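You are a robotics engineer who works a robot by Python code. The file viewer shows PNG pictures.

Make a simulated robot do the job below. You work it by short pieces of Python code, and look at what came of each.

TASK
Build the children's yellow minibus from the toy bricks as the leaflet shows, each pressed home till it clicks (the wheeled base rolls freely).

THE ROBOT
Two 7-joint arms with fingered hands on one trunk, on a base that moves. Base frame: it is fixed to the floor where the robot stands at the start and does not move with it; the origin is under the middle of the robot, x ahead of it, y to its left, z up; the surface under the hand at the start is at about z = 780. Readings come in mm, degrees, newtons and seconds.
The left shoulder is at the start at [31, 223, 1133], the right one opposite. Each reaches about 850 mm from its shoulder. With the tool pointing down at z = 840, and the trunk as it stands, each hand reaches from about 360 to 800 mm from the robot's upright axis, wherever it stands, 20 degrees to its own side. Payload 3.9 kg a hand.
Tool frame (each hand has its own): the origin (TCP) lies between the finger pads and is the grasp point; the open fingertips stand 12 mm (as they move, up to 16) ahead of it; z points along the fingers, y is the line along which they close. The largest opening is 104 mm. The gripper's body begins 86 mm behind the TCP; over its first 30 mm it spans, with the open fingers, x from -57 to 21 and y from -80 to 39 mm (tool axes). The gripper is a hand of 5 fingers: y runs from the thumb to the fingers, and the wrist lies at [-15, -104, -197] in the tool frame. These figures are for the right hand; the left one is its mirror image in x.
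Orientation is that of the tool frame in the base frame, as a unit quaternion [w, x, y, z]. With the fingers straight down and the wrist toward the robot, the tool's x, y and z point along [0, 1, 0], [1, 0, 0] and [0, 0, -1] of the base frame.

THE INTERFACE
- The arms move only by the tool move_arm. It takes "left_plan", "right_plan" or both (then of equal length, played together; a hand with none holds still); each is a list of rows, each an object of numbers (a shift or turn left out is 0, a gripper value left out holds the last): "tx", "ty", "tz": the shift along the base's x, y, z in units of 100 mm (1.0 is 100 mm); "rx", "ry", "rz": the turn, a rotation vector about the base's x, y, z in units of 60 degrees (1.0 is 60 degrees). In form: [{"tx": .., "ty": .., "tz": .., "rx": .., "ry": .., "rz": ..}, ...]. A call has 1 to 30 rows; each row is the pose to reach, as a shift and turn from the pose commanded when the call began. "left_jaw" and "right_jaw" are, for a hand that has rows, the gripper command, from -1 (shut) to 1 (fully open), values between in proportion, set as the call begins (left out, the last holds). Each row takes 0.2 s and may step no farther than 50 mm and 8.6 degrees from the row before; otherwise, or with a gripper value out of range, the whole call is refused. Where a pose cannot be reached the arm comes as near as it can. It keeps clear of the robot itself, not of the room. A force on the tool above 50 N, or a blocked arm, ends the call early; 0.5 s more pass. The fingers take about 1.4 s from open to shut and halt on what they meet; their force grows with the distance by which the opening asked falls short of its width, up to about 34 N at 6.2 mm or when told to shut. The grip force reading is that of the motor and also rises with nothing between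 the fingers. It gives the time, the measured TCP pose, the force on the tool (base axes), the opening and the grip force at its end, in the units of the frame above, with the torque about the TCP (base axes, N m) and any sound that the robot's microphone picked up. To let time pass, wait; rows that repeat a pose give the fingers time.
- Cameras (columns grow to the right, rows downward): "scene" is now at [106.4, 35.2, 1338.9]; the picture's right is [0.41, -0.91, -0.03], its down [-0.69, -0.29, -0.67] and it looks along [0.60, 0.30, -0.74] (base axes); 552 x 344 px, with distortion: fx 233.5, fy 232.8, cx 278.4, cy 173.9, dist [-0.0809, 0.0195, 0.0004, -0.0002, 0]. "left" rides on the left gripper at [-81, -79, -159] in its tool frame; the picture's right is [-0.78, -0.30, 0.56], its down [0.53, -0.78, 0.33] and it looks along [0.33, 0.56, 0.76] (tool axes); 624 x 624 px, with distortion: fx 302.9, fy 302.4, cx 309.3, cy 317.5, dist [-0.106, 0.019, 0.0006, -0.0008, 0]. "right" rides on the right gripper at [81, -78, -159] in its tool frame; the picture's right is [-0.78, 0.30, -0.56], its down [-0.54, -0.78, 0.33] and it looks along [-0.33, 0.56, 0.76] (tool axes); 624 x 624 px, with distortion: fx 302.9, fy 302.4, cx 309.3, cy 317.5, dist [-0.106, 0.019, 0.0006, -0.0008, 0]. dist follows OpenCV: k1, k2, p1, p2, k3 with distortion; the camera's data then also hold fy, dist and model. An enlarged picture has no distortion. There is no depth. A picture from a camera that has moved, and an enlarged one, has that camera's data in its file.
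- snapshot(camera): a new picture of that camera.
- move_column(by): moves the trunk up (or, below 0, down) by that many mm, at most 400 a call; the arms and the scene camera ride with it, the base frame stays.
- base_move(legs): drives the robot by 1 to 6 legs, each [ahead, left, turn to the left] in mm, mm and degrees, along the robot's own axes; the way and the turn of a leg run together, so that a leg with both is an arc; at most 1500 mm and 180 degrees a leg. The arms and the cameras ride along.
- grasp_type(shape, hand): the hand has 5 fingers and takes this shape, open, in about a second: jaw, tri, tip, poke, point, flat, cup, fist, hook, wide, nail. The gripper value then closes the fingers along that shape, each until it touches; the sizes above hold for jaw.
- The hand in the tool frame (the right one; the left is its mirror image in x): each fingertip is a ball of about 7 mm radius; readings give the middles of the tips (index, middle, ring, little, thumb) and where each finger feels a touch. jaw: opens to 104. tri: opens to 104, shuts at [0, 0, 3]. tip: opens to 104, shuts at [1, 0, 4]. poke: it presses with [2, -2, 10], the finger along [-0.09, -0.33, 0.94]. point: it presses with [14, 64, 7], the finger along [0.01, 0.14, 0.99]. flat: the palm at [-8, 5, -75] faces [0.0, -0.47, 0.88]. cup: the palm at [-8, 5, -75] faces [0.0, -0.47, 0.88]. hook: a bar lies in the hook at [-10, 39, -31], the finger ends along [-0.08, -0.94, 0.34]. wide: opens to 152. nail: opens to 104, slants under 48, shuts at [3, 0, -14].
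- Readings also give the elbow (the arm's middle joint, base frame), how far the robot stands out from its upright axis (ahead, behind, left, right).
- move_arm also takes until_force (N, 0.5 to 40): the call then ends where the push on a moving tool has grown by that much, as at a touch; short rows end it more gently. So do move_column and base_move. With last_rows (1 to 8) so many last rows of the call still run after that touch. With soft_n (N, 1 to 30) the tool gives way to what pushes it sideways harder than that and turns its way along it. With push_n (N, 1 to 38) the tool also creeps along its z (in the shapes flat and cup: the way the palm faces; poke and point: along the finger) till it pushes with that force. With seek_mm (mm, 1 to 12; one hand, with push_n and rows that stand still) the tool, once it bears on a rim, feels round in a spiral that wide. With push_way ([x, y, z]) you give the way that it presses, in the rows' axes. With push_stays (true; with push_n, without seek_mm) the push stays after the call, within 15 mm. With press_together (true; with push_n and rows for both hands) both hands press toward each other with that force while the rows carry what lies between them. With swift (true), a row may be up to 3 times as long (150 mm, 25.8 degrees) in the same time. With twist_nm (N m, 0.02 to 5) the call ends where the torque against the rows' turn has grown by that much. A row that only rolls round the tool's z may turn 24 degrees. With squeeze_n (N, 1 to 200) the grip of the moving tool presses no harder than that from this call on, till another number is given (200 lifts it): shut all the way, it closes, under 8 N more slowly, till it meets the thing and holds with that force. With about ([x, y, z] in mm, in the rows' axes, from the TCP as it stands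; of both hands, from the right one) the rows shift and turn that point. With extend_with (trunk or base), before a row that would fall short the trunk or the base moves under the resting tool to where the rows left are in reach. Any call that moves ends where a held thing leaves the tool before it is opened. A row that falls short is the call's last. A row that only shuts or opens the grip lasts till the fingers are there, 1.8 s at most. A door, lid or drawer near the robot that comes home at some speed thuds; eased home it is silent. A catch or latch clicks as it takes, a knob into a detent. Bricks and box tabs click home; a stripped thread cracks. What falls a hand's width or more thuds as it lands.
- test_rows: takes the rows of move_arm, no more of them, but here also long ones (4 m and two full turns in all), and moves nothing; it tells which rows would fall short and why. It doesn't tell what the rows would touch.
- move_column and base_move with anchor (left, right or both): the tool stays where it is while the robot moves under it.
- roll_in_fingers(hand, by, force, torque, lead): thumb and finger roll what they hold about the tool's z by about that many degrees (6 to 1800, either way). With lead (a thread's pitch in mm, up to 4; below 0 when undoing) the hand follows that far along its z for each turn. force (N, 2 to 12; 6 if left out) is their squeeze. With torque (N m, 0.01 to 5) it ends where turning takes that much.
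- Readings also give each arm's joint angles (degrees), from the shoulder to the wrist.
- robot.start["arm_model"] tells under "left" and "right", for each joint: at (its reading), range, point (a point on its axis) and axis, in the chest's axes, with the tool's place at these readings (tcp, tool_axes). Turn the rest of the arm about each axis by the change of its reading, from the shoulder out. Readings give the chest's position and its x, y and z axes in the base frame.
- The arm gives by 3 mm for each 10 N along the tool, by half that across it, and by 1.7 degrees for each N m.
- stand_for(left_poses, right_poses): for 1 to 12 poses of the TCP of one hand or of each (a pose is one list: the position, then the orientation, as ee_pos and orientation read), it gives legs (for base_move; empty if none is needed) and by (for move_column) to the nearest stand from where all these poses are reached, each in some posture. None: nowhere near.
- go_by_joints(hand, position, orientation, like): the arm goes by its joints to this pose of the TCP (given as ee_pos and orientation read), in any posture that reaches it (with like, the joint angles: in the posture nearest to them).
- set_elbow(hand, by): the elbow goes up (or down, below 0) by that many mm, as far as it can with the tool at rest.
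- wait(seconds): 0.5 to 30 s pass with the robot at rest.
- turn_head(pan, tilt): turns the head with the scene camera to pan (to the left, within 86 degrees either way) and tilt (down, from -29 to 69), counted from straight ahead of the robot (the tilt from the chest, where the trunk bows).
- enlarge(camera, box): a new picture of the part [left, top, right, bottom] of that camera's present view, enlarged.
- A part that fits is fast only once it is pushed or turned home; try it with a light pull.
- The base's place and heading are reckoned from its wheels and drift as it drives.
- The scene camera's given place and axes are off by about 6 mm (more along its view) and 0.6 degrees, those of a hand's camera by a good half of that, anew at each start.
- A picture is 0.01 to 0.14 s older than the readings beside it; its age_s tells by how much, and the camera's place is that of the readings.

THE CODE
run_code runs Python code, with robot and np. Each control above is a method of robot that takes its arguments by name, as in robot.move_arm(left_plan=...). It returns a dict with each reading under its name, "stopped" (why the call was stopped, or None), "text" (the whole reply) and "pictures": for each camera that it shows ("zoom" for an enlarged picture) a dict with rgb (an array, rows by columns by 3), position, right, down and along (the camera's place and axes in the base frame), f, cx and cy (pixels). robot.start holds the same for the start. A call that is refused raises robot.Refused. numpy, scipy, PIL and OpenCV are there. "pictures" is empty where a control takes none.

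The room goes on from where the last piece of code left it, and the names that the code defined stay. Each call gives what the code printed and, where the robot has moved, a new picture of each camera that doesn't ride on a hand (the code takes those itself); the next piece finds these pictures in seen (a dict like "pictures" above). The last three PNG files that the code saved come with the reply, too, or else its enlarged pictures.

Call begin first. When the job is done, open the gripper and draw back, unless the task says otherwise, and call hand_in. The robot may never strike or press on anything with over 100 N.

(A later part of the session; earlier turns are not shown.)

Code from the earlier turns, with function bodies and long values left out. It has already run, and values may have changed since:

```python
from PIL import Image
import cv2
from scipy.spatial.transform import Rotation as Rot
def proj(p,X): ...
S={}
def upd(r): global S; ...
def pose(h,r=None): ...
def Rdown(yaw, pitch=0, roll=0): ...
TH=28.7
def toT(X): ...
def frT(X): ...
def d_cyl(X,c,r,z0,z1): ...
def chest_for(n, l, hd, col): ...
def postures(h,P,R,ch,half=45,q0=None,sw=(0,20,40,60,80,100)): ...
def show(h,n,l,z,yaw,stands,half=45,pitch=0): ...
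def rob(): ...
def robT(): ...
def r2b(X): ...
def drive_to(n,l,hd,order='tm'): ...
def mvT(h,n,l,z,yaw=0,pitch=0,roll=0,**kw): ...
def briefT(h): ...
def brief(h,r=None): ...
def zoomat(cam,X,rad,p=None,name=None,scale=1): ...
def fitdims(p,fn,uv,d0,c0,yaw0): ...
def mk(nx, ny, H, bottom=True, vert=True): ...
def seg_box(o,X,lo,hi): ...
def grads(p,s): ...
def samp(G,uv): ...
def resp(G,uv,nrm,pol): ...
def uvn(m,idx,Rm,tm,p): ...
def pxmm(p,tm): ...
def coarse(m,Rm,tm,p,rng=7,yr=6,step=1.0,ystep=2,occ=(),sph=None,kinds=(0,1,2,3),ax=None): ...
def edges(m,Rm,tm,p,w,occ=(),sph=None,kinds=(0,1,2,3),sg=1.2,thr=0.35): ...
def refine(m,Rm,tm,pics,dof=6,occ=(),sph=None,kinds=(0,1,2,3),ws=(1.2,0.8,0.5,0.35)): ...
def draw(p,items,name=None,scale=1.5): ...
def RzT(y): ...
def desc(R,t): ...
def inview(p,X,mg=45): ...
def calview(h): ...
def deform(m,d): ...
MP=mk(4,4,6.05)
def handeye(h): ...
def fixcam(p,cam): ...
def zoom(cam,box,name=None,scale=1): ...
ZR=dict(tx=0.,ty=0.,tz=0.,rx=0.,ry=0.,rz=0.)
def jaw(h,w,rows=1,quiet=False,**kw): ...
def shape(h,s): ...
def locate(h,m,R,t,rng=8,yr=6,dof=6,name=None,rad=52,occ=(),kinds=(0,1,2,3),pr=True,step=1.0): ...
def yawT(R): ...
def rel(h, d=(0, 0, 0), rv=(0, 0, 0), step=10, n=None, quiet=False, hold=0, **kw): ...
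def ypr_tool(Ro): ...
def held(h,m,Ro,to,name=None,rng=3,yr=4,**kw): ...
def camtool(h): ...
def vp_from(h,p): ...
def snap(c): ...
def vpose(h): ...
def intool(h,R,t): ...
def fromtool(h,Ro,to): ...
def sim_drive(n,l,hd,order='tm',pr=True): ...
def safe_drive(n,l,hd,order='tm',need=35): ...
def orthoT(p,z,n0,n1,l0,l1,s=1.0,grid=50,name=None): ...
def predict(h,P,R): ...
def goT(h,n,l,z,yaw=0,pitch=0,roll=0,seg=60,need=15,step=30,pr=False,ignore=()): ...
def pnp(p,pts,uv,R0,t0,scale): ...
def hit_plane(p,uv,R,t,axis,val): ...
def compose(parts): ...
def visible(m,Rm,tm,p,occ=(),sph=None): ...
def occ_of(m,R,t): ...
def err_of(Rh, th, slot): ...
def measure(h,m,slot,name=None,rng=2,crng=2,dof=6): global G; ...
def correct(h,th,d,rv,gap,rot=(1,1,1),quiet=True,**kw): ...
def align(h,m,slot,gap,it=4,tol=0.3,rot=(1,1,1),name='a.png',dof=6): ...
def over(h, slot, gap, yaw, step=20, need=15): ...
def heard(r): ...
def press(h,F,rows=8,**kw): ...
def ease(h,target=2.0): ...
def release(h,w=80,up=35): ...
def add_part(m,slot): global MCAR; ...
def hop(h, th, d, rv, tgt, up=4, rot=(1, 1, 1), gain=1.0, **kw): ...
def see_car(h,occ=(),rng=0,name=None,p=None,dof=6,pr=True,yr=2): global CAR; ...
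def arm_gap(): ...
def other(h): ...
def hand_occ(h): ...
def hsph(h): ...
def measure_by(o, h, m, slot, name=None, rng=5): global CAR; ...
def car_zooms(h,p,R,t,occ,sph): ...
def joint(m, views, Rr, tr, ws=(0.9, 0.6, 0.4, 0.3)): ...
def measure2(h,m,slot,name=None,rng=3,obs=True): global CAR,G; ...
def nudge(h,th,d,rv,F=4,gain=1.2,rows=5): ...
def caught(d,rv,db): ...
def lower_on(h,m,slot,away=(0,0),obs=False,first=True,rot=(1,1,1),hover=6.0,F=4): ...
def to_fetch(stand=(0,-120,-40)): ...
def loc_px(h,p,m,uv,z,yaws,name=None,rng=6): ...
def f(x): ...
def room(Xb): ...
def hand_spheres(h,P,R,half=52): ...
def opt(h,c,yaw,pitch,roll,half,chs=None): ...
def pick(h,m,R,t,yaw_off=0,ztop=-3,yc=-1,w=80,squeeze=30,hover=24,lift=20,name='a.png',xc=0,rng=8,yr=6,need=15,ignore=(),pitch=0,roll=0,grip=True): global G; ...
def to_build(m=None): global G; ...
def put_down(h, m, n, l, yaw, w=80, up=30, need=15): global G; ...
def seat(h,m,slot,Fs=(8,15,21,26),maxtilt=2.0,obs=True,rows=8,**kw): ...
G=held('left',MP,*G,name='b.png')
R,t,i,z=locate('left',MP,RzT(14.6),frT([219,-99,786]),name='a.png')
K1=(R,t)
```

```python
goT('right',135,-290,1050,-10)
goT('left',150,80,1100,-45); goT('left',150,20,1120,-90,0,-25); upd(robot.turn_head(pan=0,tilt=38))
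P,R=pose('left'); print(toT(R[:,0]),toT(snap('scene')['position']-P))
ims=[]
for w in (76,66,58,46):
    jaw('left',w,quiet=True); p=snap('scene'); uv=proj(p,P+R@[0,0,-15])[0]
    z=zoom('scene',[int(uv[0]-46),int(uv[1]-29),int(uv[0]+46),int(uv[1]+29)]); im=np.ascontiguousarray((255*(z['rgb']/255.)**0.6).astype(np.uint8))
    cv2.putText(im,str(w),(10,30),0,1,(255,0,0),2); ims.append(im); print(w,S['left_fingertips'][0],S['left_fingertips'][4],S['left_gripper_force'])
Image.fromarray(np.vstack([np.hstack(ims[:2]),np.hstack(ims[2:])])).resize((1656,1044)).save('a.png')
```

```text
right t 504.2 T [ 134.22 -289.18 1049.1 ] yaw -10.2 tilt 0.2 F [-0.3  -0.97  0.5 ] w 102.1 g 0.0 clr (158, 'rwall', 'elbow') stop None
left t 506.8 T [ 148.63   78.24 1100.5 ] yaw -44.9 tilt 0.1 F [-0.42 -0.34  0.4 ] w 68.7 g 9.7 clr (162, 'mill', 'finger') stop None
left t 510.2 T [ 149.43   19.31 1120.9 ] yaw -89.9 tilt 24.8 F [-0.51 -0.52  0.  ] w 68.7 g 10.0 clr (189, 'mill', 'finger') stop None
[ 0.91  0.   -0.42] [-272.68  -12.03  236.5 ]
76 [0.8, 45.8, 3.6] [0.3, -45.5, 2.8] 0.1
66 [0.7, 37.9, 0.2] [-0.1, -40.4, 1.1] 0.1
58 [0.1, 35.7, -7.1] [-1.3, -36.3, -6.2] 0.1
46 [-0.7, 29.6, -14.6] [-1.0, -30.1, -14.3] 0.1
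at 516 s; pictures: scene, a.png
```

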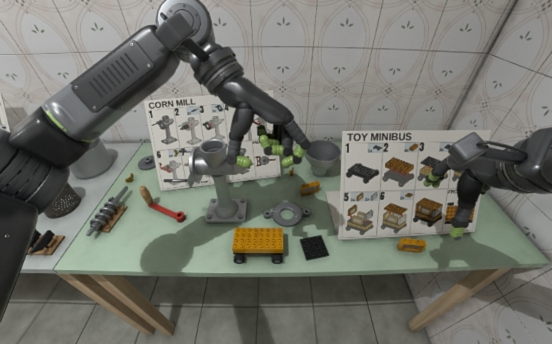

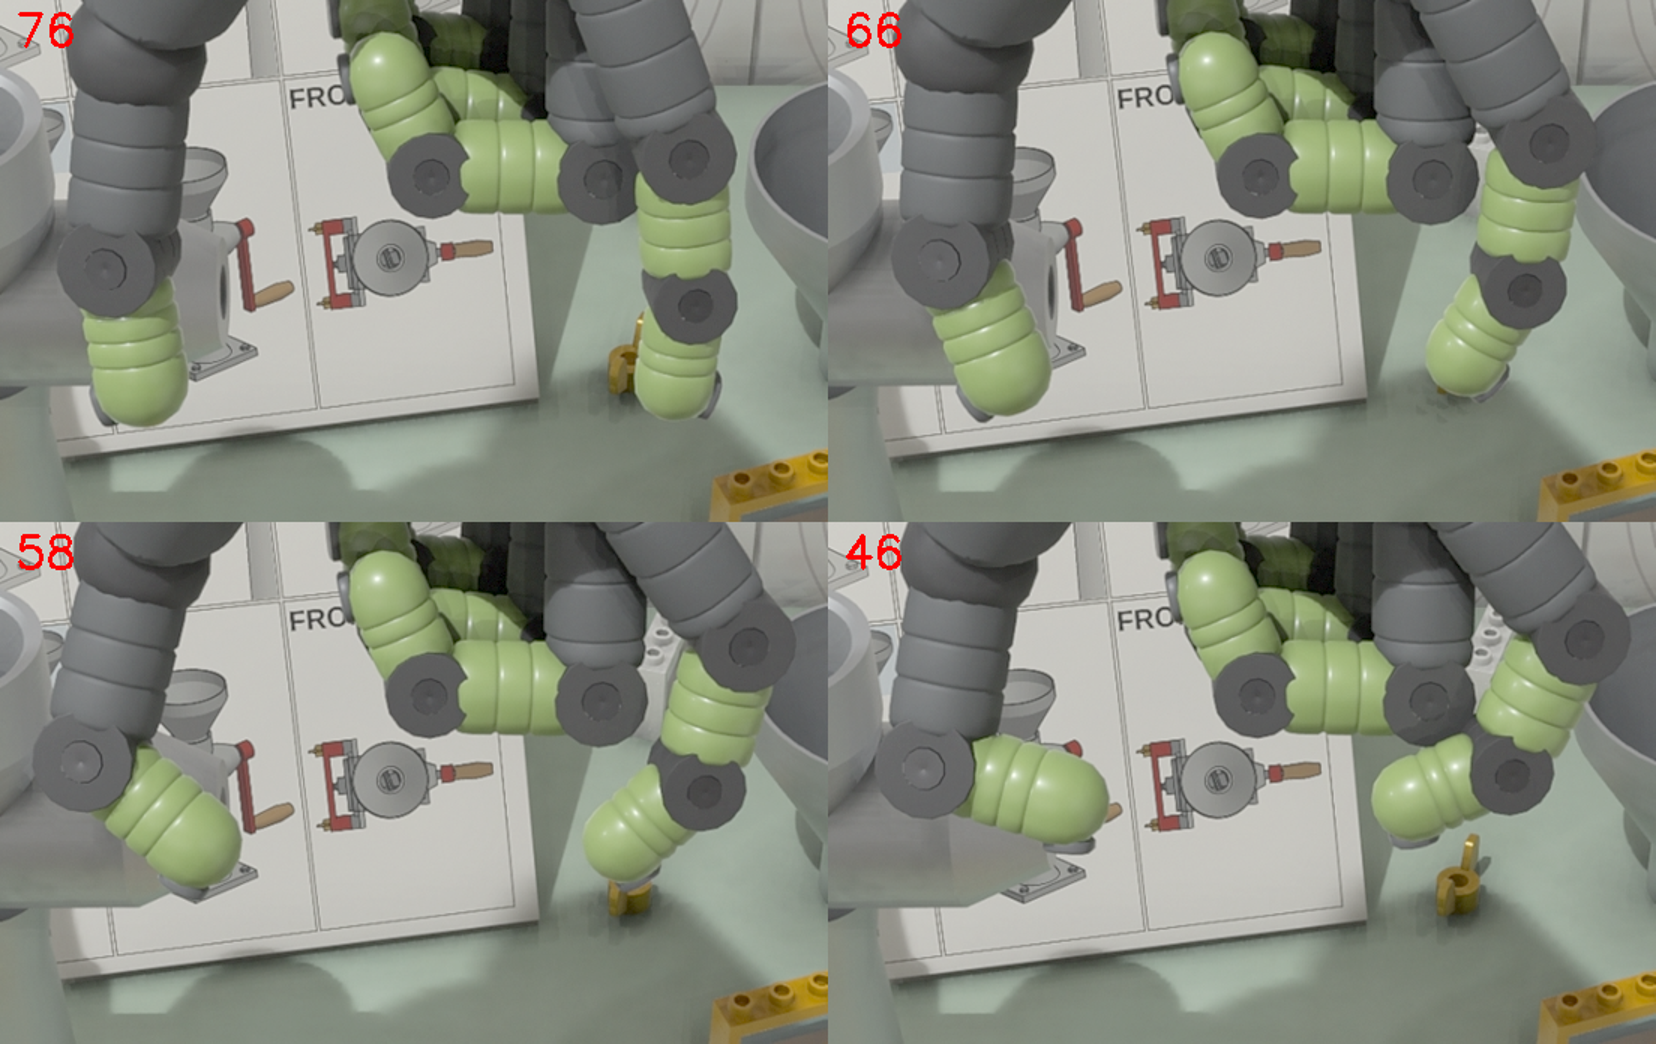

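```python
goT('left',150,60,1080,-40); upd(robot.turn_head(pan=0,tilt=52)); goT('left',160,20,980,0)
shape('left','tri'); jaw('left',72)
goT('left',190,-50,900,5); goT('left',217,-97,850,11)
pick('left',MP,*K1,ztop=8,hover=20,grip=False,pitch=-1)
r=rel('left',(0,0,-8),step=1,until_force=3)
jaw('left',66)
for F in (6,12,20):
    press('left',F); print(S.get('left_touch'),S['left_fingertips'][0],S['left_fingertips'][4])
    R,t,i,z=locate('left',MP,*K1,rng=5,yr=2,name='a.png',pr=False); G=intool('left',R,t); print(G[1],ypr_tool(G[0]),i['inl'],i['n'])
```

```text
left t 519.0 T [ 149.2    59.91 1080.2 ] yaw -40.0 tilt 0.3 F [ 0.75 -0.3   0.5 ] w 45.9 g 0.1 clr (156, 'mill', 'finger') stop None
left t 522.3 T [162.41  19.28 980.6 ] yaw 0.1 tilt 0.2 F [-0.66 -0.78 -0.1 ] w 46.5 g 0.1 clr (136, 'mill', 'finger') stop None
left t 524.7 T [162.91  19.57 980.8 ] yaw -0.0 tilt 0.1 F [ 0.41 -0.91 -0.7 ] w 73.1 g 0.1 clr (127, 'mill', 'finger') stop None
   >> left_mean force: [-0.1, -0.02, -0.27] | right_mean force: [0.08, -0.15, -0.22]
left t 526.6 T [189.35 -49.17 901.2 ] yaw 5.1 tilt 0.3 F [-0.54 -0.16  0.3 ] w 73.7 g 0.2 clr (110, 'leaf', 'finger') stop None
left t 528.5 T [216.36 -97.7  850.2 ] yaw 10.7 tilt 0.2 F [0.41 0.12 0.4 ] w 73.7 g 0.0 clr (52, 'leaf', 'finger') stop None
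  loc T [217.23 -97.08 785.61] ypr [10.78 -0.1   0.08] s 2.90 n 460 inl 421 med 0.042
left t 529.5 T [220.02 -95.6  814.9 ] yaw 10.9 tilt 0.6 F [-0.66  0.25  0.8 ] w 73.7 g 0.1 clr (51, 'leaf', 'finger') stop None
  loc T [217.5  -97.89 785.39] ypr [10.77 -0.11  0.16] s 2.72 n 426 inl 396 med 0.043
  before grip [-0.62  0.85  7.55]
left t 532.6 T [215.87 -98.81 792.2 ] yaw 11.0 tilt 1.1 F [-0.81  1.01  0.6 ] w 73.7 g 0.1 clr (48, 'leaf', 'finger') stop stopped in row 4 (left hand): the force on the tool changed by as much as was asked; the commanded pose now lies on the row's line, as far along as the tool got
   >> left_touch: [-, [11.1, 43.1, 12.1], -, -, -]
left t 534.0 T [216.01 -98.77 792.2 ] yaw 11.0 tilt 1.1 F [ 0.06 -0.72  1.  ] w 66.2 g 0.1 clr (48, 'leaf', 'finger') stop None
   >> left_mean force: [0.0, -0.11, 0.88] | left_touch: [-, [10.8, 39.8, 11.8], -, -, -] | right_mean force: [0.03, 0.12, 0.14]
  press 6 F [0.34 0.36 4.76] tq [ 0.01 -0.21  0.03] stop None []
[[-12.9, 42.5, 12.4], [10.3, 40.5, 12.4], None, None, None] [-9.8, 39.6, 3.9] [-0.5, -41.2, 2.3]
[-0.26 -0.71  6.29] [-0.4  -0.74  0.08] 363 386
  press 12 F [-0.68  1.18 11.15] tq [ 0.2  -0.41  0.05] stop None []
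[None, [10.6, 38.4, 12.4], None, None, None] [-9.8, 39.6, 3.9] [-0.5, -41.2, 2.3]
[ 0.16 -1.14  6.03] [-0.46 -0.15  0.02] 351 376
  press 20 F [-0.51  2.77 19.49] tq [ 0.05 -0.19  0.01] stop None []
[[-13.5, 40.8, 10.6], [9.9, 39.5, 10.3], None, None, [-3.0, -47.0, 12.3]] [-9.2, 39.1, 3.4] [-1.0, -41.0, 4.4]
[ 0.72 -1.42  5.86] [-0.52 -0.2   0.14] 339 365
at 540 s; pictures: scene, a.png
```

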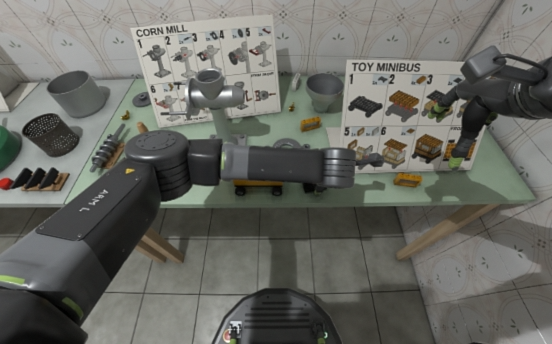

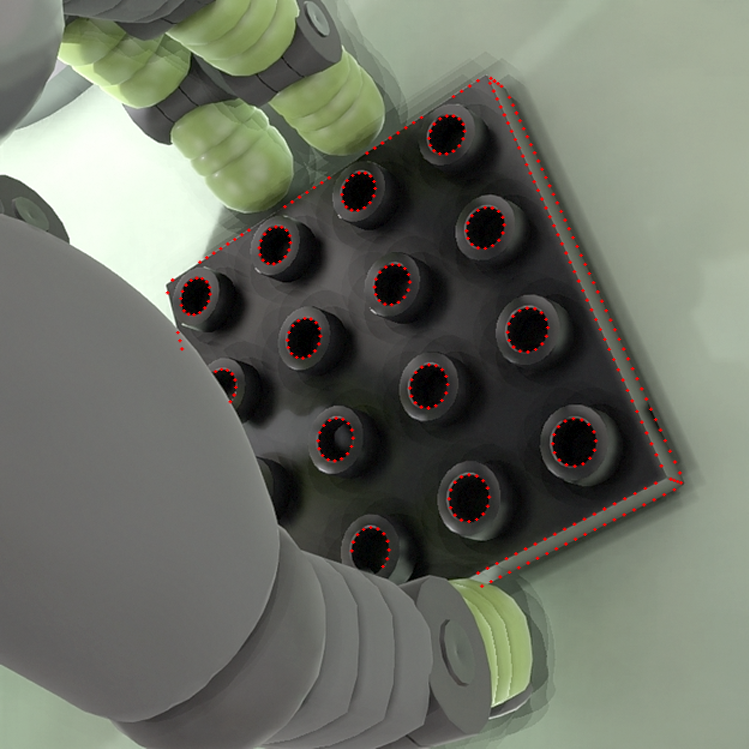

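```python
r=upd(robot.move_arm(left_plan=[ZR]*12,left_jaw=-1.0,squeeze_n=4,push_n=12)); brief('left'); print(S['left_fingertips'])
G=held('left',MP,*G,name='a.png')
for k in range(5):
    rel('left',(0,0,2.5),step=1.3); G=held('left',MP,*G,name='b.png'); print('   plate z',fromtool('left',*G)[1][2],S['left_fingertips'][0],S['left_fingertips'][4])
    if G[1][2]>8.5: break
```

```text
left t 542.5 T [219.05 -98.83 792.4 ] yaw 11.0 tilt 0.4 F [ 1.61  0.03 11.8 ] w 61.1 g 4.5 clr (47, 'leaf', 'finger') stop None
   >> left_mean force: [1.24, 1.41, 12.79] | left_touch: [[-12.4, 41.1, 11.5], [10.7, 33.3, 9.1], -, -, [-2.4, -37.8, 9.1]] | right_mean force: [0.14, 0.07, -0.02]
[[-7.8, 37.3, 4.3], [9.2, 35.7, 3.0], [24.2, -6.7, -64.0], [36.0, -7.7, -68.0], [0.0, -37.2, 2.4]]
  held: t [ 0.65 -1.14  5.72] ypr [ 0.35 -0.43  0.42] n 353 inl 332 med 0.04
left t 543.2 T [219.09 -98.97 792.5 ] yaw 11.1 tilt 0.4 F [2.53 1.92 8.3 ] w 58.4 g 4.3 clr (47, 'leaf', 'finger') stop None
   >> left_touch: [[-11.9, 38.9, 10.9], [9.7, 32.8, 8.3], -, -, [0.9, -32.3, 5.9]]
  held: t [ 0.74 -0.99  5.84] ypr [ 0.41 -0.49  0.29] n 357 inl 339 med 0.041
   plate z 784.9684355303868 [-7.8, 36.5, 3.8] [0.6, -38.0, 2.7]
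left t 543.7 T [218.92 -98.65 792.8 ] yaw 11.0 tilt 0.7 F [ 1.43 -0.1   4.4 ] w 58.2 g 4.2 clr (47, 'leaf', 'finger') stop None
   >> left_touch: [[-9.7, 33.4, 8.0], [10.0, 33.5, 7.0], -, -, [0.2, -33.2, 6.1]]
  held: t [ 0.46 -1.21  6.12] ypr [ 0.14 -0.73  0.16] n 352 inl 336 med 0.039
   plate z 784.2991680895612 [-8.6, 35.4, 4.0] [0.5, -38.6, 3.0]
left t 544.4 T [217.03 -98.98 793.1 ] yaw 10.7 tilt 1.1 F [0.7  0.87 1.7 ] w 56.9 g 3.5 clr (48, 'leaf', 'finger') stop None
   >> left_touch: [[-8.9, 29.5, 5.5], [8.0, 29.5, 6.4], -, -, [0.9, -32.6, 7.6]]
  held: t [ 0.32 -2.13  7.05] ypr [-0.03 -1.25  0.08] n 358 inl 331 med 0.045
   plate z 784.5997262399181 [-9.4, 35.9, 4.5] [1.1, -38.0, 3.1]
left t 545.3 T [219.16 -99.47 795.7 ] yaw 10.7 tilt 1.2 F [1.4  0.26 3.  ] w 51.0 g 4.2 clr (48, 'leaf', 'finger') stop None
   >> left_touch: [[-9.0, 28.5, 7.9], [9.3, 27.7, 9.9], -, -, [-1.3, -31.2, 8.2]]
  held: t [ 1.03 -3.25 10.17] ypr [-0.05 -1.24  0.14] n 346 inl 321 med 0.043
   plate z 784.9747961855958 [-8.8, 32.9, 4.1] [0.6, -34.5, 3.3]
at 545 s; pictures: scene, a.png, b.png
```

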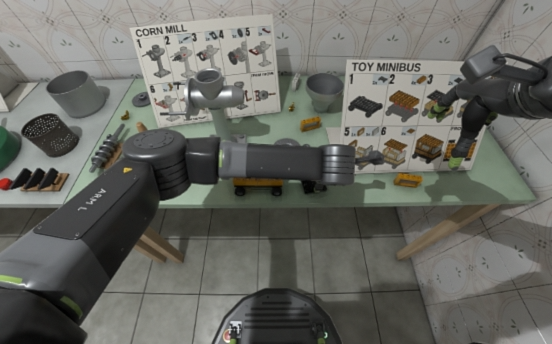

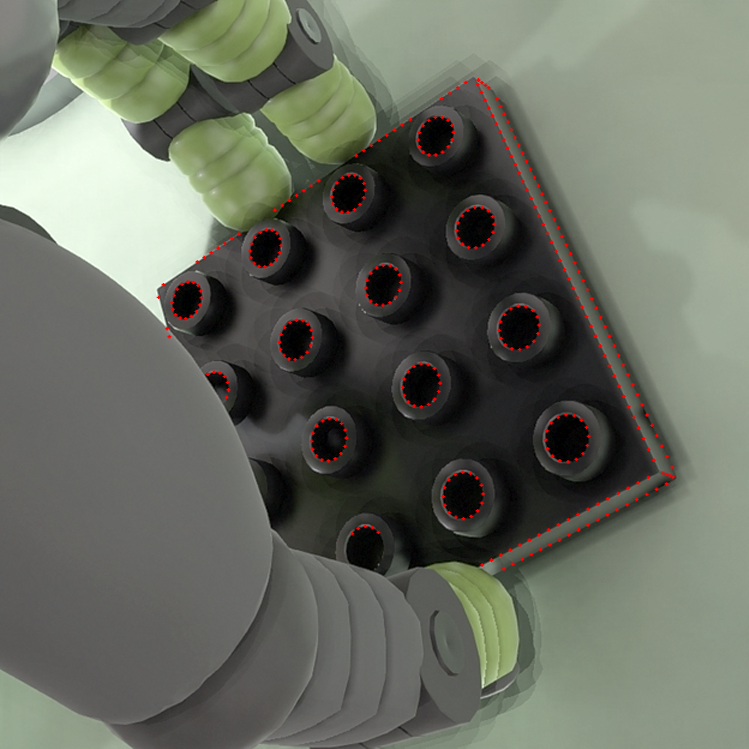

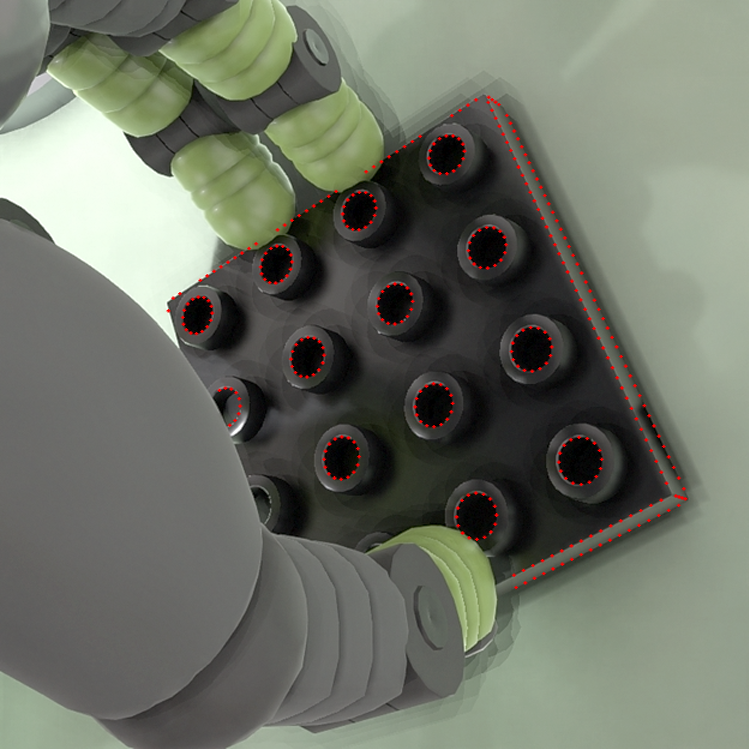

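```python
rel('left',(0,0,8),step=4,quiet=True); jaw('left',80,quiet=True,squeeze_n=200); rel('left',(0,0,30),quiet=True)
R,t,i,z=locate('left',MP,*K1,name='a.png'); K1=(R,t)
shape('left','nail'); jaw('left',59); print(S['left_fingertips'])
def tipmid(h): ft=np.array(S[h+'_fingertips']); return (ft[0]+ft[4])/2
def nail_over(h,R,t,gap,yaw_off=0):
    # puts the middle of the two tips 'gap' over the plate's top face
    P,Rn=vpose(h); Rt=Rdown(yawT(R)+yaw_off+TH); d=toT(t+[0,0,gap]-Rt@tipmid(h)-P); rv=toT(Rot.from_matrix(Rt@Rn.T).as_rotvec(degrees=True))
    return rel(h,d,rv,step=8,quiet=True,until_force=3)
nail_over('left',*K1,16)
R,t,i,z=locate('left',MP,*K1,rng=3,yr=2,name='a.png'); K1=(R,t); G=intool('left',R,t); print(G[1],ypr_tool(G[0]),tipmid('left'))
```

```text
left t 546.6 T [216.02 -98.32 803.1 ] yaw 10.7 tilt 1.2 F [ 0.24  0.44 -0.2 ] w 26.5 g 0.1 clr (48, 'leaf', 'finger') stop stopped in row 2 (left hand): the held thing left the tool; the commanded pose is now the measured one
  loc T [221.77 -95.34 786.09] ypr [ 7.71 -0.01  0.18] s 1.92 n 311 inl 274 med 0.047
left t 551.2 T [215.35 -98.52 832.1 ] yaw 10.7 tilt 1.2 F [0.28 0.3  0.  ] w 58.8 g 0.0 clr (50, 'leaf', 'finger') stop None
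   >> left_mean force: [-0.16, -0.21, 0.01] | right_mean force: [-0.13, -0.03, -0.1]
[[-0.2, 35.6, -5.3], [8.4, -3.3, -47.1], [25.0, -7.2, -55.2], [36.5, -8.4, -61.6], [-0.8, -37.5, -7.1]]
  loc T [223.01 -95.13 785.24] ypr [ 7.73 -0.17  0.23] s 1.84 n 236 inl 219 med 0.05
[ 0.19 -0.76 10.25] [ 0.04 -0.06  0.41] [-0.5  -0.95 -6.2 ]
at 553 s; pictures: scene, a.png
```

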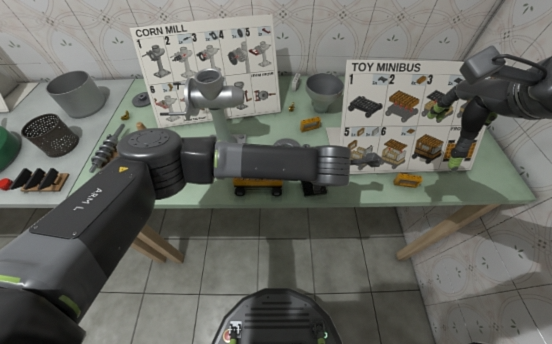

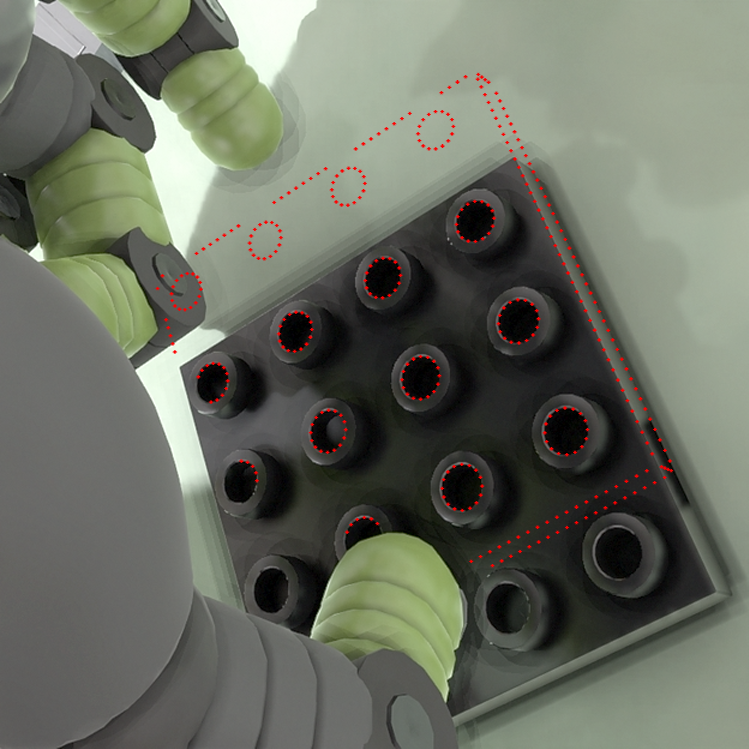

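```python
def locate(h,m,R,t,rng=8,yr=6,dof=6,name=None,rad=52,occ=(),kinds=(0,1,2,3),pr=True,step=1.0):
    p=snap(h); sph=hsph(h); z=zoomat(h,t-R@[0,0,m['H']/2-2],rad,p)
    if rng>0: R,t,s=coarse(m,R,t,z,rng=rng,yr=yr,sph=sph,occ=occ,kinds=kinds,step=step)
    else: s=0
    R,t,i=refine(m,R,t,[z],dof=dof,sph=sph,occ=occ,kinds=kinds)
    if rng>=3:
        best=(R,t,i)
        for sx,sy in ((16,0),(-16,0),(0,16),(0,-16)):
            R2,t2,i2=refine(m,R,t+R@[sx,sy,0],[z],dof=dof,sph=sph,occ=occ,kinds=kinds,ws=(0.5,0.35))
            if i2['inl']>best[2]['inl']*1.1 and np.linalg.norm(t2-t)<20: best=(R2,t2,i2); print('  (alias fixed)')
        R,t,i=best
    if pr: print('  loc',desc(R,t),'s %.2f'%s,'n',i['n'],'inl',i['inl'],'med',i['med'])
    if name: draw(z,[(m,R,t,occ,sph)],name,1.2)
    return R,t,i,z
R,t,i,z=locate('left',MP,*K1,rng=3,yr=2); K1=(R,t)
rel('left',(0,0,5),quiet=True); nail_over('left',*K1,19)
R,t,i,z=locate('left',MP,*K1,rng=3,yr=2); K1=(R,t); nail_over('left',*K1,13)
R,t,i,z=locate('left',MP,*K1,rng=3,yr=2,name='a.png'); K1=(R,t); G=intool('left',R,t); print(G[1],ypr_tool(G[0]),tipmid('left'))
```

```text
(alias fixed)
  loc T [207.06 -97.38 785.36] ypr [ 7.71 -0.09  0.09] s 2.00 n 352 inl 328 med 0.039
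  loc T [207.67 -98.09 785.2 ] ypr [ 7.66 -0.13  0.32] s 2.93 n 374 inl 343 med 0.046
  loc T [207.09 -98.13 786.31] ypr [ 7.58 -0.08  0.19] s 2.52 n 351 inl 323 med 0.046
[-0.45 -0.9   7.48] [ 0.02 -0.51  0.21] [-0.5  -0.95 -6.2 ]
at 556 s; pictures: scene, a.png
```

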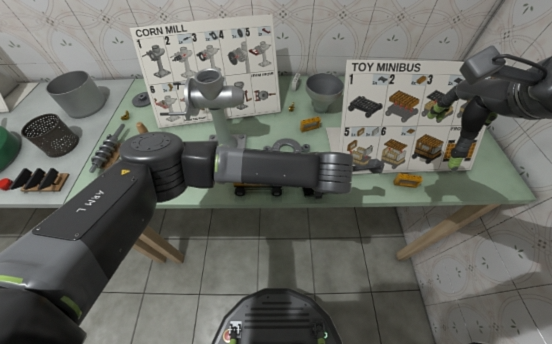

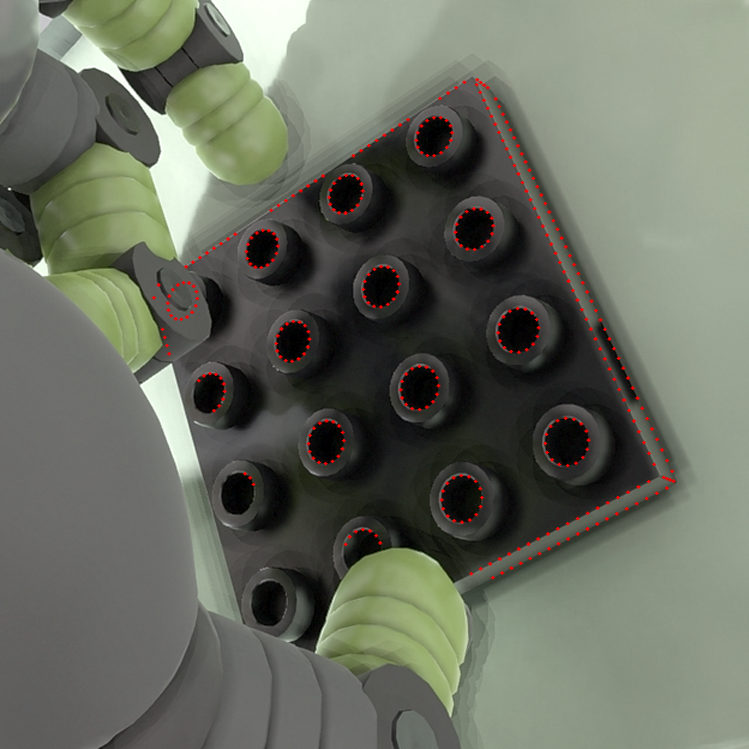

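```python
def state(h,m=None,name='a.png'):
    global G
    ft=S[h+'_fingertips']; tc=S.get(h+'_touch')
    print('  w',S[h+'_grip_width'],'g',S[h+'_gripper_force'],'Fz',S.get(h+'_mean force',S[h+'_force'])[2],'tips',ft[0],ft[4],'touch',tc and (tc[0],tc[4]),S['stopped'] and S['stopped'][:70])
    if m is not None: G=held(h,m,*G,name=name); print('   top z %.1f'%fromtool(h,*G)[1][2])
r=rel('left',(0,0,-12),step=1,until_force=2,quiet=True)
G=intool('left',*K1); state('left',MP)
press('left',3,5); state('left',MP)
```

```text
left t 558.9 T [208.38 -96.87 783.4 ] yaw 7.7 tilt 0.4 F [-0.26  1.4   1.8 ] w 59.1 g 0.1 clr (47, 'leaf', 'finger') stop stopped in row 12 (left hand): the force on the tool changed by as much as was asked; the commanded pose now lies on the row's line, as far along as the tool got
   >> left_touch: [[-1.5, 31.4, -3.0], -, -, -, [0.7, -32.4, -1.8]]
  w 59.1 g 0.1 Fz 1.8 tips [0.4, 37.1, -6.3] [0.3, -38.1, -6.6] touch ([-1.5, 31.4, -3.0], [0.7, -32.4, -1.8]) stopped in row 12 (left hand): the force on the tool changed by as muc
  held: t [-0.81 -0.73 -2.41] ypr [ 0.16 -0.51  0.33] n 327 inl 300 med 0.048
   top z 784.5
  press 3 F [-0.21 -0.43  1.91] tq [-0.01 -0.03  0.  ] stop None []
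  w 58.1 g 0.1 Fz 1.91 tips [0.4, 37.1, -6.3] [0.1, -37.3, -7.0] touch ([-2.7, 32.8, -0.7], [0.7, -32.3, -3.5]) None
  held: t [-0.7  -0.72 -3.11] ypr [ 0.19 -0.42  0.31] n 325 inl 301 med 0.047
   top z 786.7
at 560 s; pictures: scene, a.png
```

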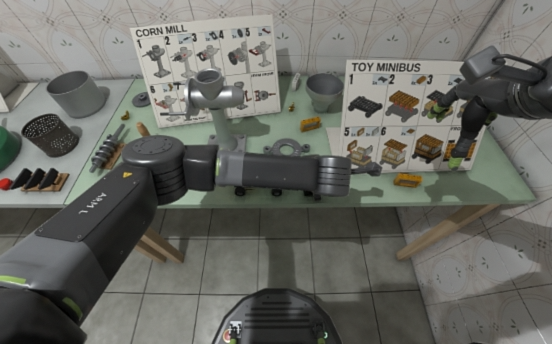

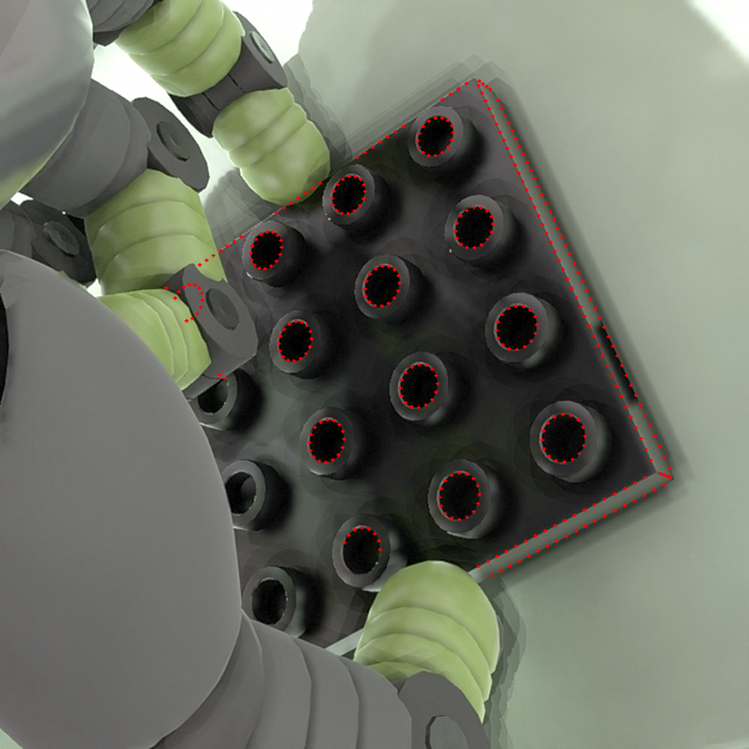

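```python
r=upd(robot.move_arm(left_plan=[ZR]*8,left_jaw=float(54.5/52-1),squeeze_n=6,push_n=3)); state('left',MP)
press('left',3,6); state('left',MP,'b.png')
```

```text
w 57.8 g 5.1 Fz 3.6 tips [0.1, 35.0, -6.9] [-0.1, -35.6, -6.9] touch ([0.2, 30.6, -2.7], [0.2, -31.6, -2.9]) None
  held: t [-0.63 -0.72 -2.43] ypr [ 0.2  -0.41  0.35] n 315 inl 294 med 0.047
   top z 785.7
  press 3 F [ 0.36 -0.31  3.29] tq [0.   0.02 0.04] stop None []
  w 57.4 g 5.0 Fz 3.29 tips [-0.2, 34.9, -6.0] [1.2, -34.9, -8.4] touch ([0.5, 32.1, -2.9], [1.4, -31.7, -1.9]) None
  held: t [-0.76 -0.59 -2.17] ypr [ 0.12 -0.44  0.32] n 319 inl 294 med 0.042
   top z 785.8
at 563 s; pictures: scene, a.png, b.png
```

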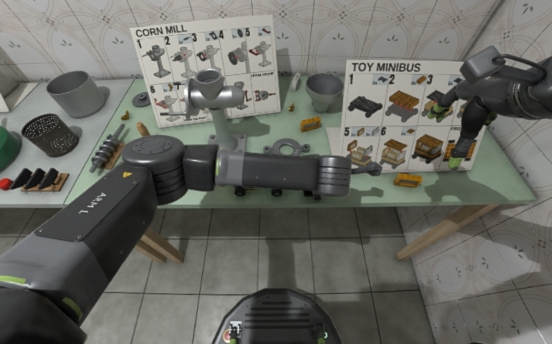

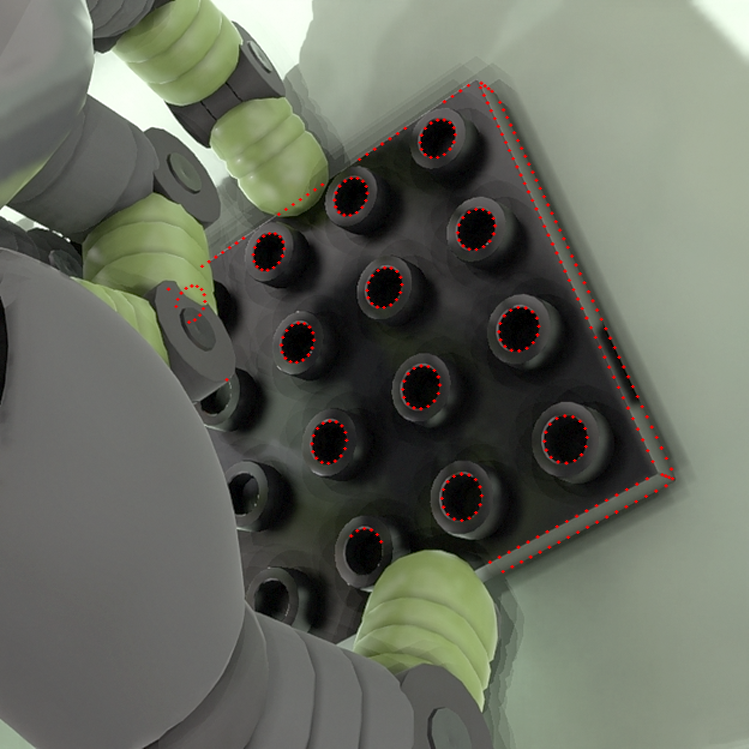

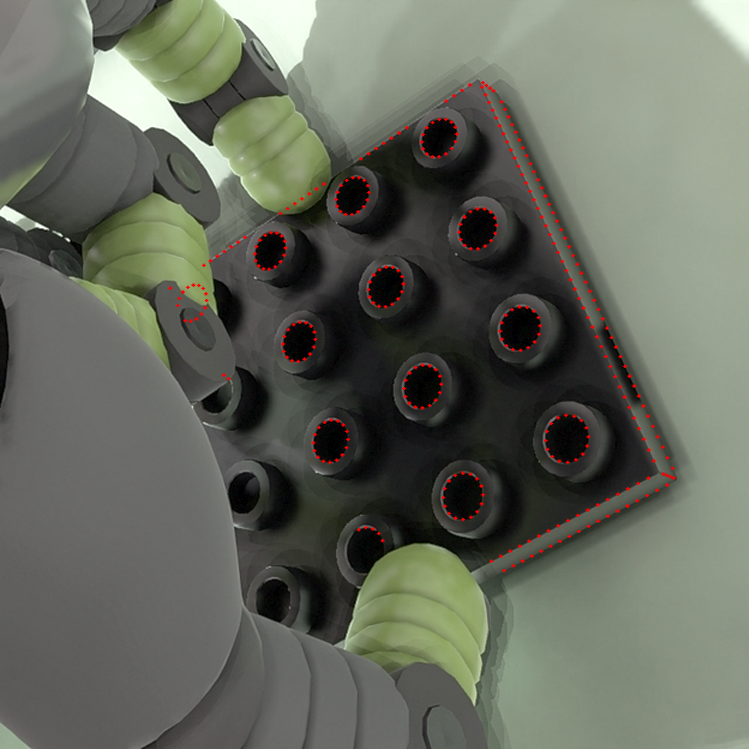

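```python
for k in range(6):
    rel('left',(0,0,1.0),quiet=True,hold=3); state('left',MP,'a.png')
    if G[1][2]>1.5 or fromtool('left',*G)[1][2]>789: break
```

```text
w 56.4 g 5.5 Fz 2.74 tips [-0.3, 34.4, -8.4] [-0.4, -34.8, -7.9] touch ([0.9, 31.0, -1.4], [2.6, -31.6, 0.7]) None
  held: t [-1.22 -0.87 -1.49] ypr [ 0.25 -0.37  0.27] n 325 inl 301 med 0.051
   top z 785.6
  w 56.2 g 6.0 Fz 0.85 tips [-0.3, 34.4, -8.4] [-0.4, -34.8, -7.9] touch ([1.8, 30.5, -0.9], [3.7, -32.3, 0.0]) None
  held: t [-1.5  -0.77 -1.32] ypr [ 0.34 -0.34  0.28] n 333 inl 305 med 0.047
   top z 785.7
  w 56.2 g 5.7 Fz -0.55 tips [-0.3, 34.4, -8.4] [-0.4, -34.8, -7.9] touch ([4.3, 31.0, -1.0], [3.2, -32.1, 1.6]) None
  held: t [-1.6  -0.7  -1.16] ypr [ 0.38 -0.11  1.35] n 329 inl 311 med 0.043
   top z 785.9
  w 56.2 g 6.0 Fz -0.35 tips [-0.3, 34.4, -8.4] [-0.4, -34.8, -7.9] touch ([4.0, 31.5, -1.5], [2.8, -31.6, 1.9]) None
  held: t [-1.64 -0.68 -1.  ] ypr [ 0.46 -0.11  2.75] n 327 inl 309 med 0.041
   top z 787.5
  w 56.2 g 6.0 Fz 0.13 tips [-0.3, 34.4, -8.4] [-0.1, -34.0, -8.5] touch ([3.2, 31.4, -0.6], [3.2, -31.8, 1.0]) None
  held: t [-1.75 -0.74 -0.69] ypr [ 0.6  -0.49  4.03] n 329 inl 313 med 0.044
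   top z 786.7
  w 56.2 g 6.0 Fz -0.26 tips [-0.3, 34.4, -8.4] [-0.1, -34.0, -8.5] touch ([4.4, 31.9, -1.2], [3.3, -32.2, 1.1]) None
  held: t [-1.76 -0.72 -0.48] ypr [ 0.59 -0.62  5.22] n 332 inl 304 med 0.04
   top z 788.5
at 569 s; pictures: scene, a.png
```

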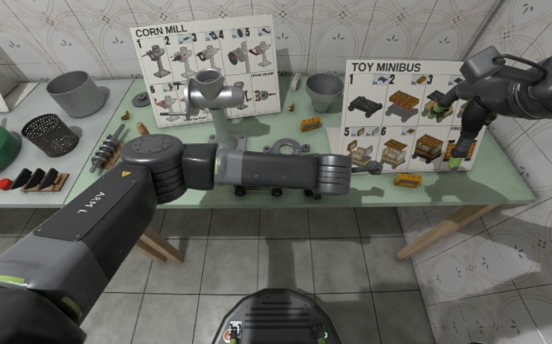

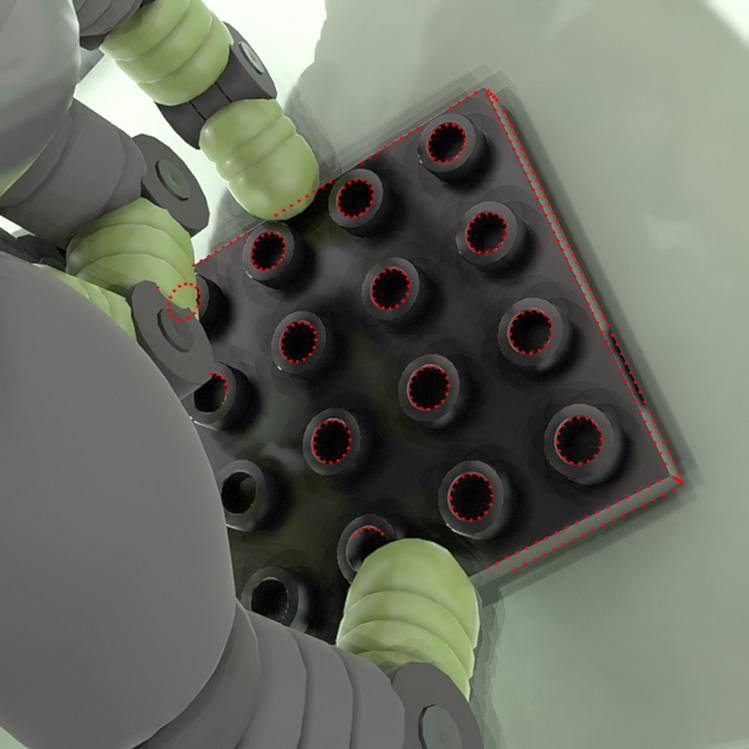

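```python
rel('left',(0,0,-5),step=1,until_force=2,quiet=True); state('left',MP)
jaw('left',62,quiet=True); state('left',MP); K1=fromtool('left',*G); K1=(RzT(yawT(K1[0])),K1[1])
rel('left',(0,0,7),step=3,quiet=True); jaw('left',58,quiet=True)
def nail_over(h,R,t,gap,yaw_off=0,xo=0):
    P,Rn=vpose(h); Rt=Rdown(yawT(R)+yaw_off+TH); tm=tipmid(h); tm[0]=xo; tm[1]=-0.7
    d=toT(t+[0,0,gap]-Rt@tm-P); rv=toT(Rot.from_matrix(Rt@Rn.T).as_rotvec(degrees=True))
    return rel(h,d,rv,step=8,quiet=True,until_force=3)
for k in range(3):
    R,t,i,z=locate('left',MP,*K1,rng=3,yr=2,name='a.png'); K1=(R,t); G=intool('left',R,t); print(G[1],ypr_tool(G[0]))
    if abs(G[1][0]-3.5)<0.6 and abs(G[1][1]+0.7)<0.8: break
    nail_over('left',*K1,12+(k%2)*2,xo=3.5)
```

```text
left t 570.6 T [207.17 -98.03 785.3 ] yaw 7.7 tilt 0.5 F [-0.34 -0.61  1.1 ] w 56.2 g 5.8 clr (47, 'leaf', 'finger') stop stopped in row 5 (left hand): the force on the tool changed by as much as was asked; the commanded pose now lies on the row's line, as far along as the tool got
   >> left_touch: [[3.3, 32.1, -0.7], -, -, -, [2.9, -32.2, -0.4]]
  w 56.2 g 5.8 Fz 1.1 tips [-0.5, 34.2, -6.8] [-0.1, -34.0, -8.5] touch ([3.3, 32.1, -0.7], [2.9, -32.2, -0.4]) stopped in row 5 (left hand): the force on the tool changed by as much
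  held: t [-1.66 -0.57 -0.76] ypr [ 0.57 -0.54  0.29] n 331 inl 313 med 0.042
   top z 785.8
  w 62.1 g 0.1 Fz 1.41 tips [0.5, 37.2, -2.8] [-0.8, -37.1, -4.1] touch ([-0.8, 34.0, 1.8], [-0.4, -32.1, -0.1]) None
  held: t [-1.38 -0.68 -0.06] ypr [ 0.41 -0.51  0.27] n 344 inl 317 med 0.046
   top z 785.1
  loc T [207.58 -98.16 786.43] ypr [8.17 0.01 0.25] s 2.76 n 332 inl 300 med 0.053
[-1.13 -0.32  5.66] [ 0.48 -0.48  0.28]
  loc T [206.84 -99.23 784.95] ypr [ 8.15 -0.15  0.17] s 2.68 n 319 inl 288 med 0.046
[ 3.26 -1.79  7.65] [-0.08 -0.02 -0.31]
  loc T [207.05 -98.96 785.54] ypr [ 8.14 -0.11  0.25] s 2.82 n 327 inl 297 med 0.05
[ 3.16 -0.65  7.68] [-0.06 -0.1   0.19]
at 575 s; pictures: scene, a.png
```

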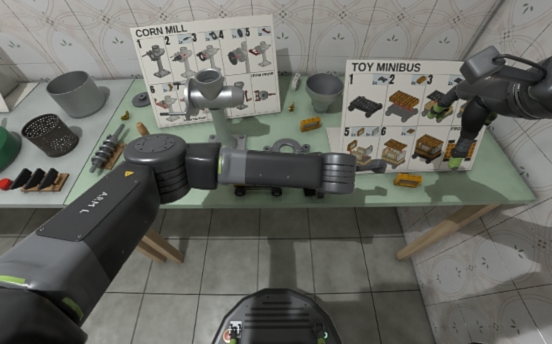

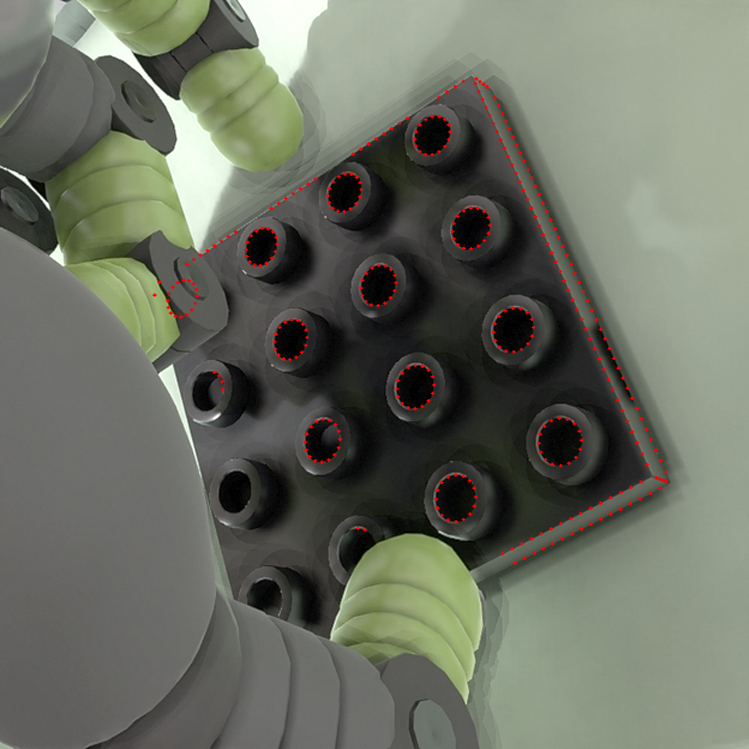

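```python
r=rel('left',(0,0,-13),step=1,until_force=2,quiet=True); G=intool('left',*K1)
press('left',3,5); state('left',MP)
r=upd(robot.move_arm(left_plan=[ZR]*10,left_jaw=float(53.5/52-1),squeeze_n=7,push_n=3)); state('left',MP)
for k in range(8):
    rel('left',(0,0,1.2),quiet=True,hold=2); state('left',MP,'a.png')
    if G[1][2]>2 or abs(ypr_tool(G[0])[2])>5: break
```

```text
left t 578.0 T [ 208.02 -102.94  783.  ] yaw 8.2 tilt 0.0 F [-0.43 -0.79  1.2 ] w 58.2 g 0.0 clr (43, 'leaf', 'finger') stop stopped in row 13 (left hand): the force on the tool changed by as much as was asked; the commanded pose now lies on the row's line, as far along as the tool got
   >> left_touch: [[-0.1, 31.8, -2.6], -, -, -, [-0.2, -31.1, -2.7]]
  press 3 F [0.76 0.24 1.8 ] tq [ 0.04 -0.01  0.  ] stop None []
  w 57.9 g 0.0 Fz 1.8 tips [0.3, 36.0, -7.3] [0.1, -36.4, -7.2] touch ([-0.4, 31.9, -3.4], [0.4, -31.5, -2.9]) None
  held: t [ 3.59 -0.53 -3.07] ypr [ 0.14 -0.14  0.38] n 309 inl 283 med 0.052
   top z 785.0
  w 57.0 g 4.8 Fz 3.21 tips [-1.0, 34.7, -6.9] [-0.1, -35.5, -7.7] touch ([0.2, 31.8, -4.5], [-0.1, -31.7, -4.2]) None
  held: t [ 3.43 -0.52 -2.94] ypr [ 0.2  -0.06  0.29] n 305 inl 279 med 0.05
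   top z 785.0
  w 56.9 g 4.9 Fz 3.03 tips [0.1, 34.0, -7.6] [0.2, -34.8, -8.3] touch ([0.6, 31.8, -2.1], [0.1, -31.7, -2.5]) None
  held: t [ 3.36 -0.38 -1.64] ypr [ 0.27 -0.04  0.33] n 310 inl 285 med 0.048
   top z 785.5
  w 56.4 g 7.1 Fz 0.81 tips [0.1, 34.0, -7.6] [0.3, -35.2, -9.2] touch ([3.6, 30.3, -0.8], [1.5, -31.7, -0.1]) None
  held: t [ 3.49 -0.61 -1.53] ypr [0.33 0.   0.29] n 313 inl 288 med 0.048
   top z 785.6
  w 56.4 g 6.7 Fz 0.35 tips [0.1, 34.0, -7.6] [0.3, -35.2, -9.2] touch ([4.3, 31.3, -0.4], [2.5, -31.5, 0.3]) None
  held: t [ 3.42 -0.59 -1.53] ypr [0.29 0.05 1.79] n 313 inl 290 med 0.046
   top z 786.2
  w 56.4 g 6.7 Fz 0.04 tips [0.1, 34.0, -7.6] [0.3, -35.2, -9.2] touch ([3.9, 32.2, -0.5], [3.0, -32.0, 0.2]) None
  held: t [ 3.33 -0.64 -1.51] ypr [0.3  0.01 3.52] n 317 inl 294 med 0.038
   top z 788.9
  w 56.4 g 7.2 Fz -0.06 tips [0.1, 34.0, -7.6] [0.3, -35.2, -9.2] touch ([4.1, 30.8, -1.0], [2.9, -32.1, -0.6]) None
  held: t [ 3.23 -0.68 -1.63] ypr [0.34 0.11 4.98] n 307 inl 291 med 0.03
   top z 789.9
  w 56.4 g 7.2 Fz -0.08 tips [0.1, 34.0, -7.6] [0.3, -35.2, -9.2] touch ([4.0, 32.4, -1.5], [3.1, -32.1, 0.5]) None
  held: t [ 3.21 -0.7  -1.65] ypr [0.34 0.12 4.94] n 309 inl 295 med 0.031
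   top z 790.2
  w 56.4 g 7.1 Fz -0.12 tips [0.1, 34.0, -7.6] [0.3, -35.2, -9.2] touch ([3.8, 32.0, -0.9], [3.3, -32.0, 0.7]) None
  held: t [ 3.17 -0.73 -1.71] ypr [0.33 0.15 4.93] n 310 inl 296 med 0.029
   top z 791.8
  w 56.4 g 6.4 Fz 0.15 tips [0.1, 34.0, -7.6] [0.3, -35.2, -9.2] touch ([5.1, 31.8, -0.8], [2.9, -31.6, 0.6]) None
  held: t [ 3.17 -0.73 -1.71] ypr [0.33 0.15 4.92] n 311 inl 299 med 0.027
   top z 791.7
at 588 s; pictures: scene, a.png
```

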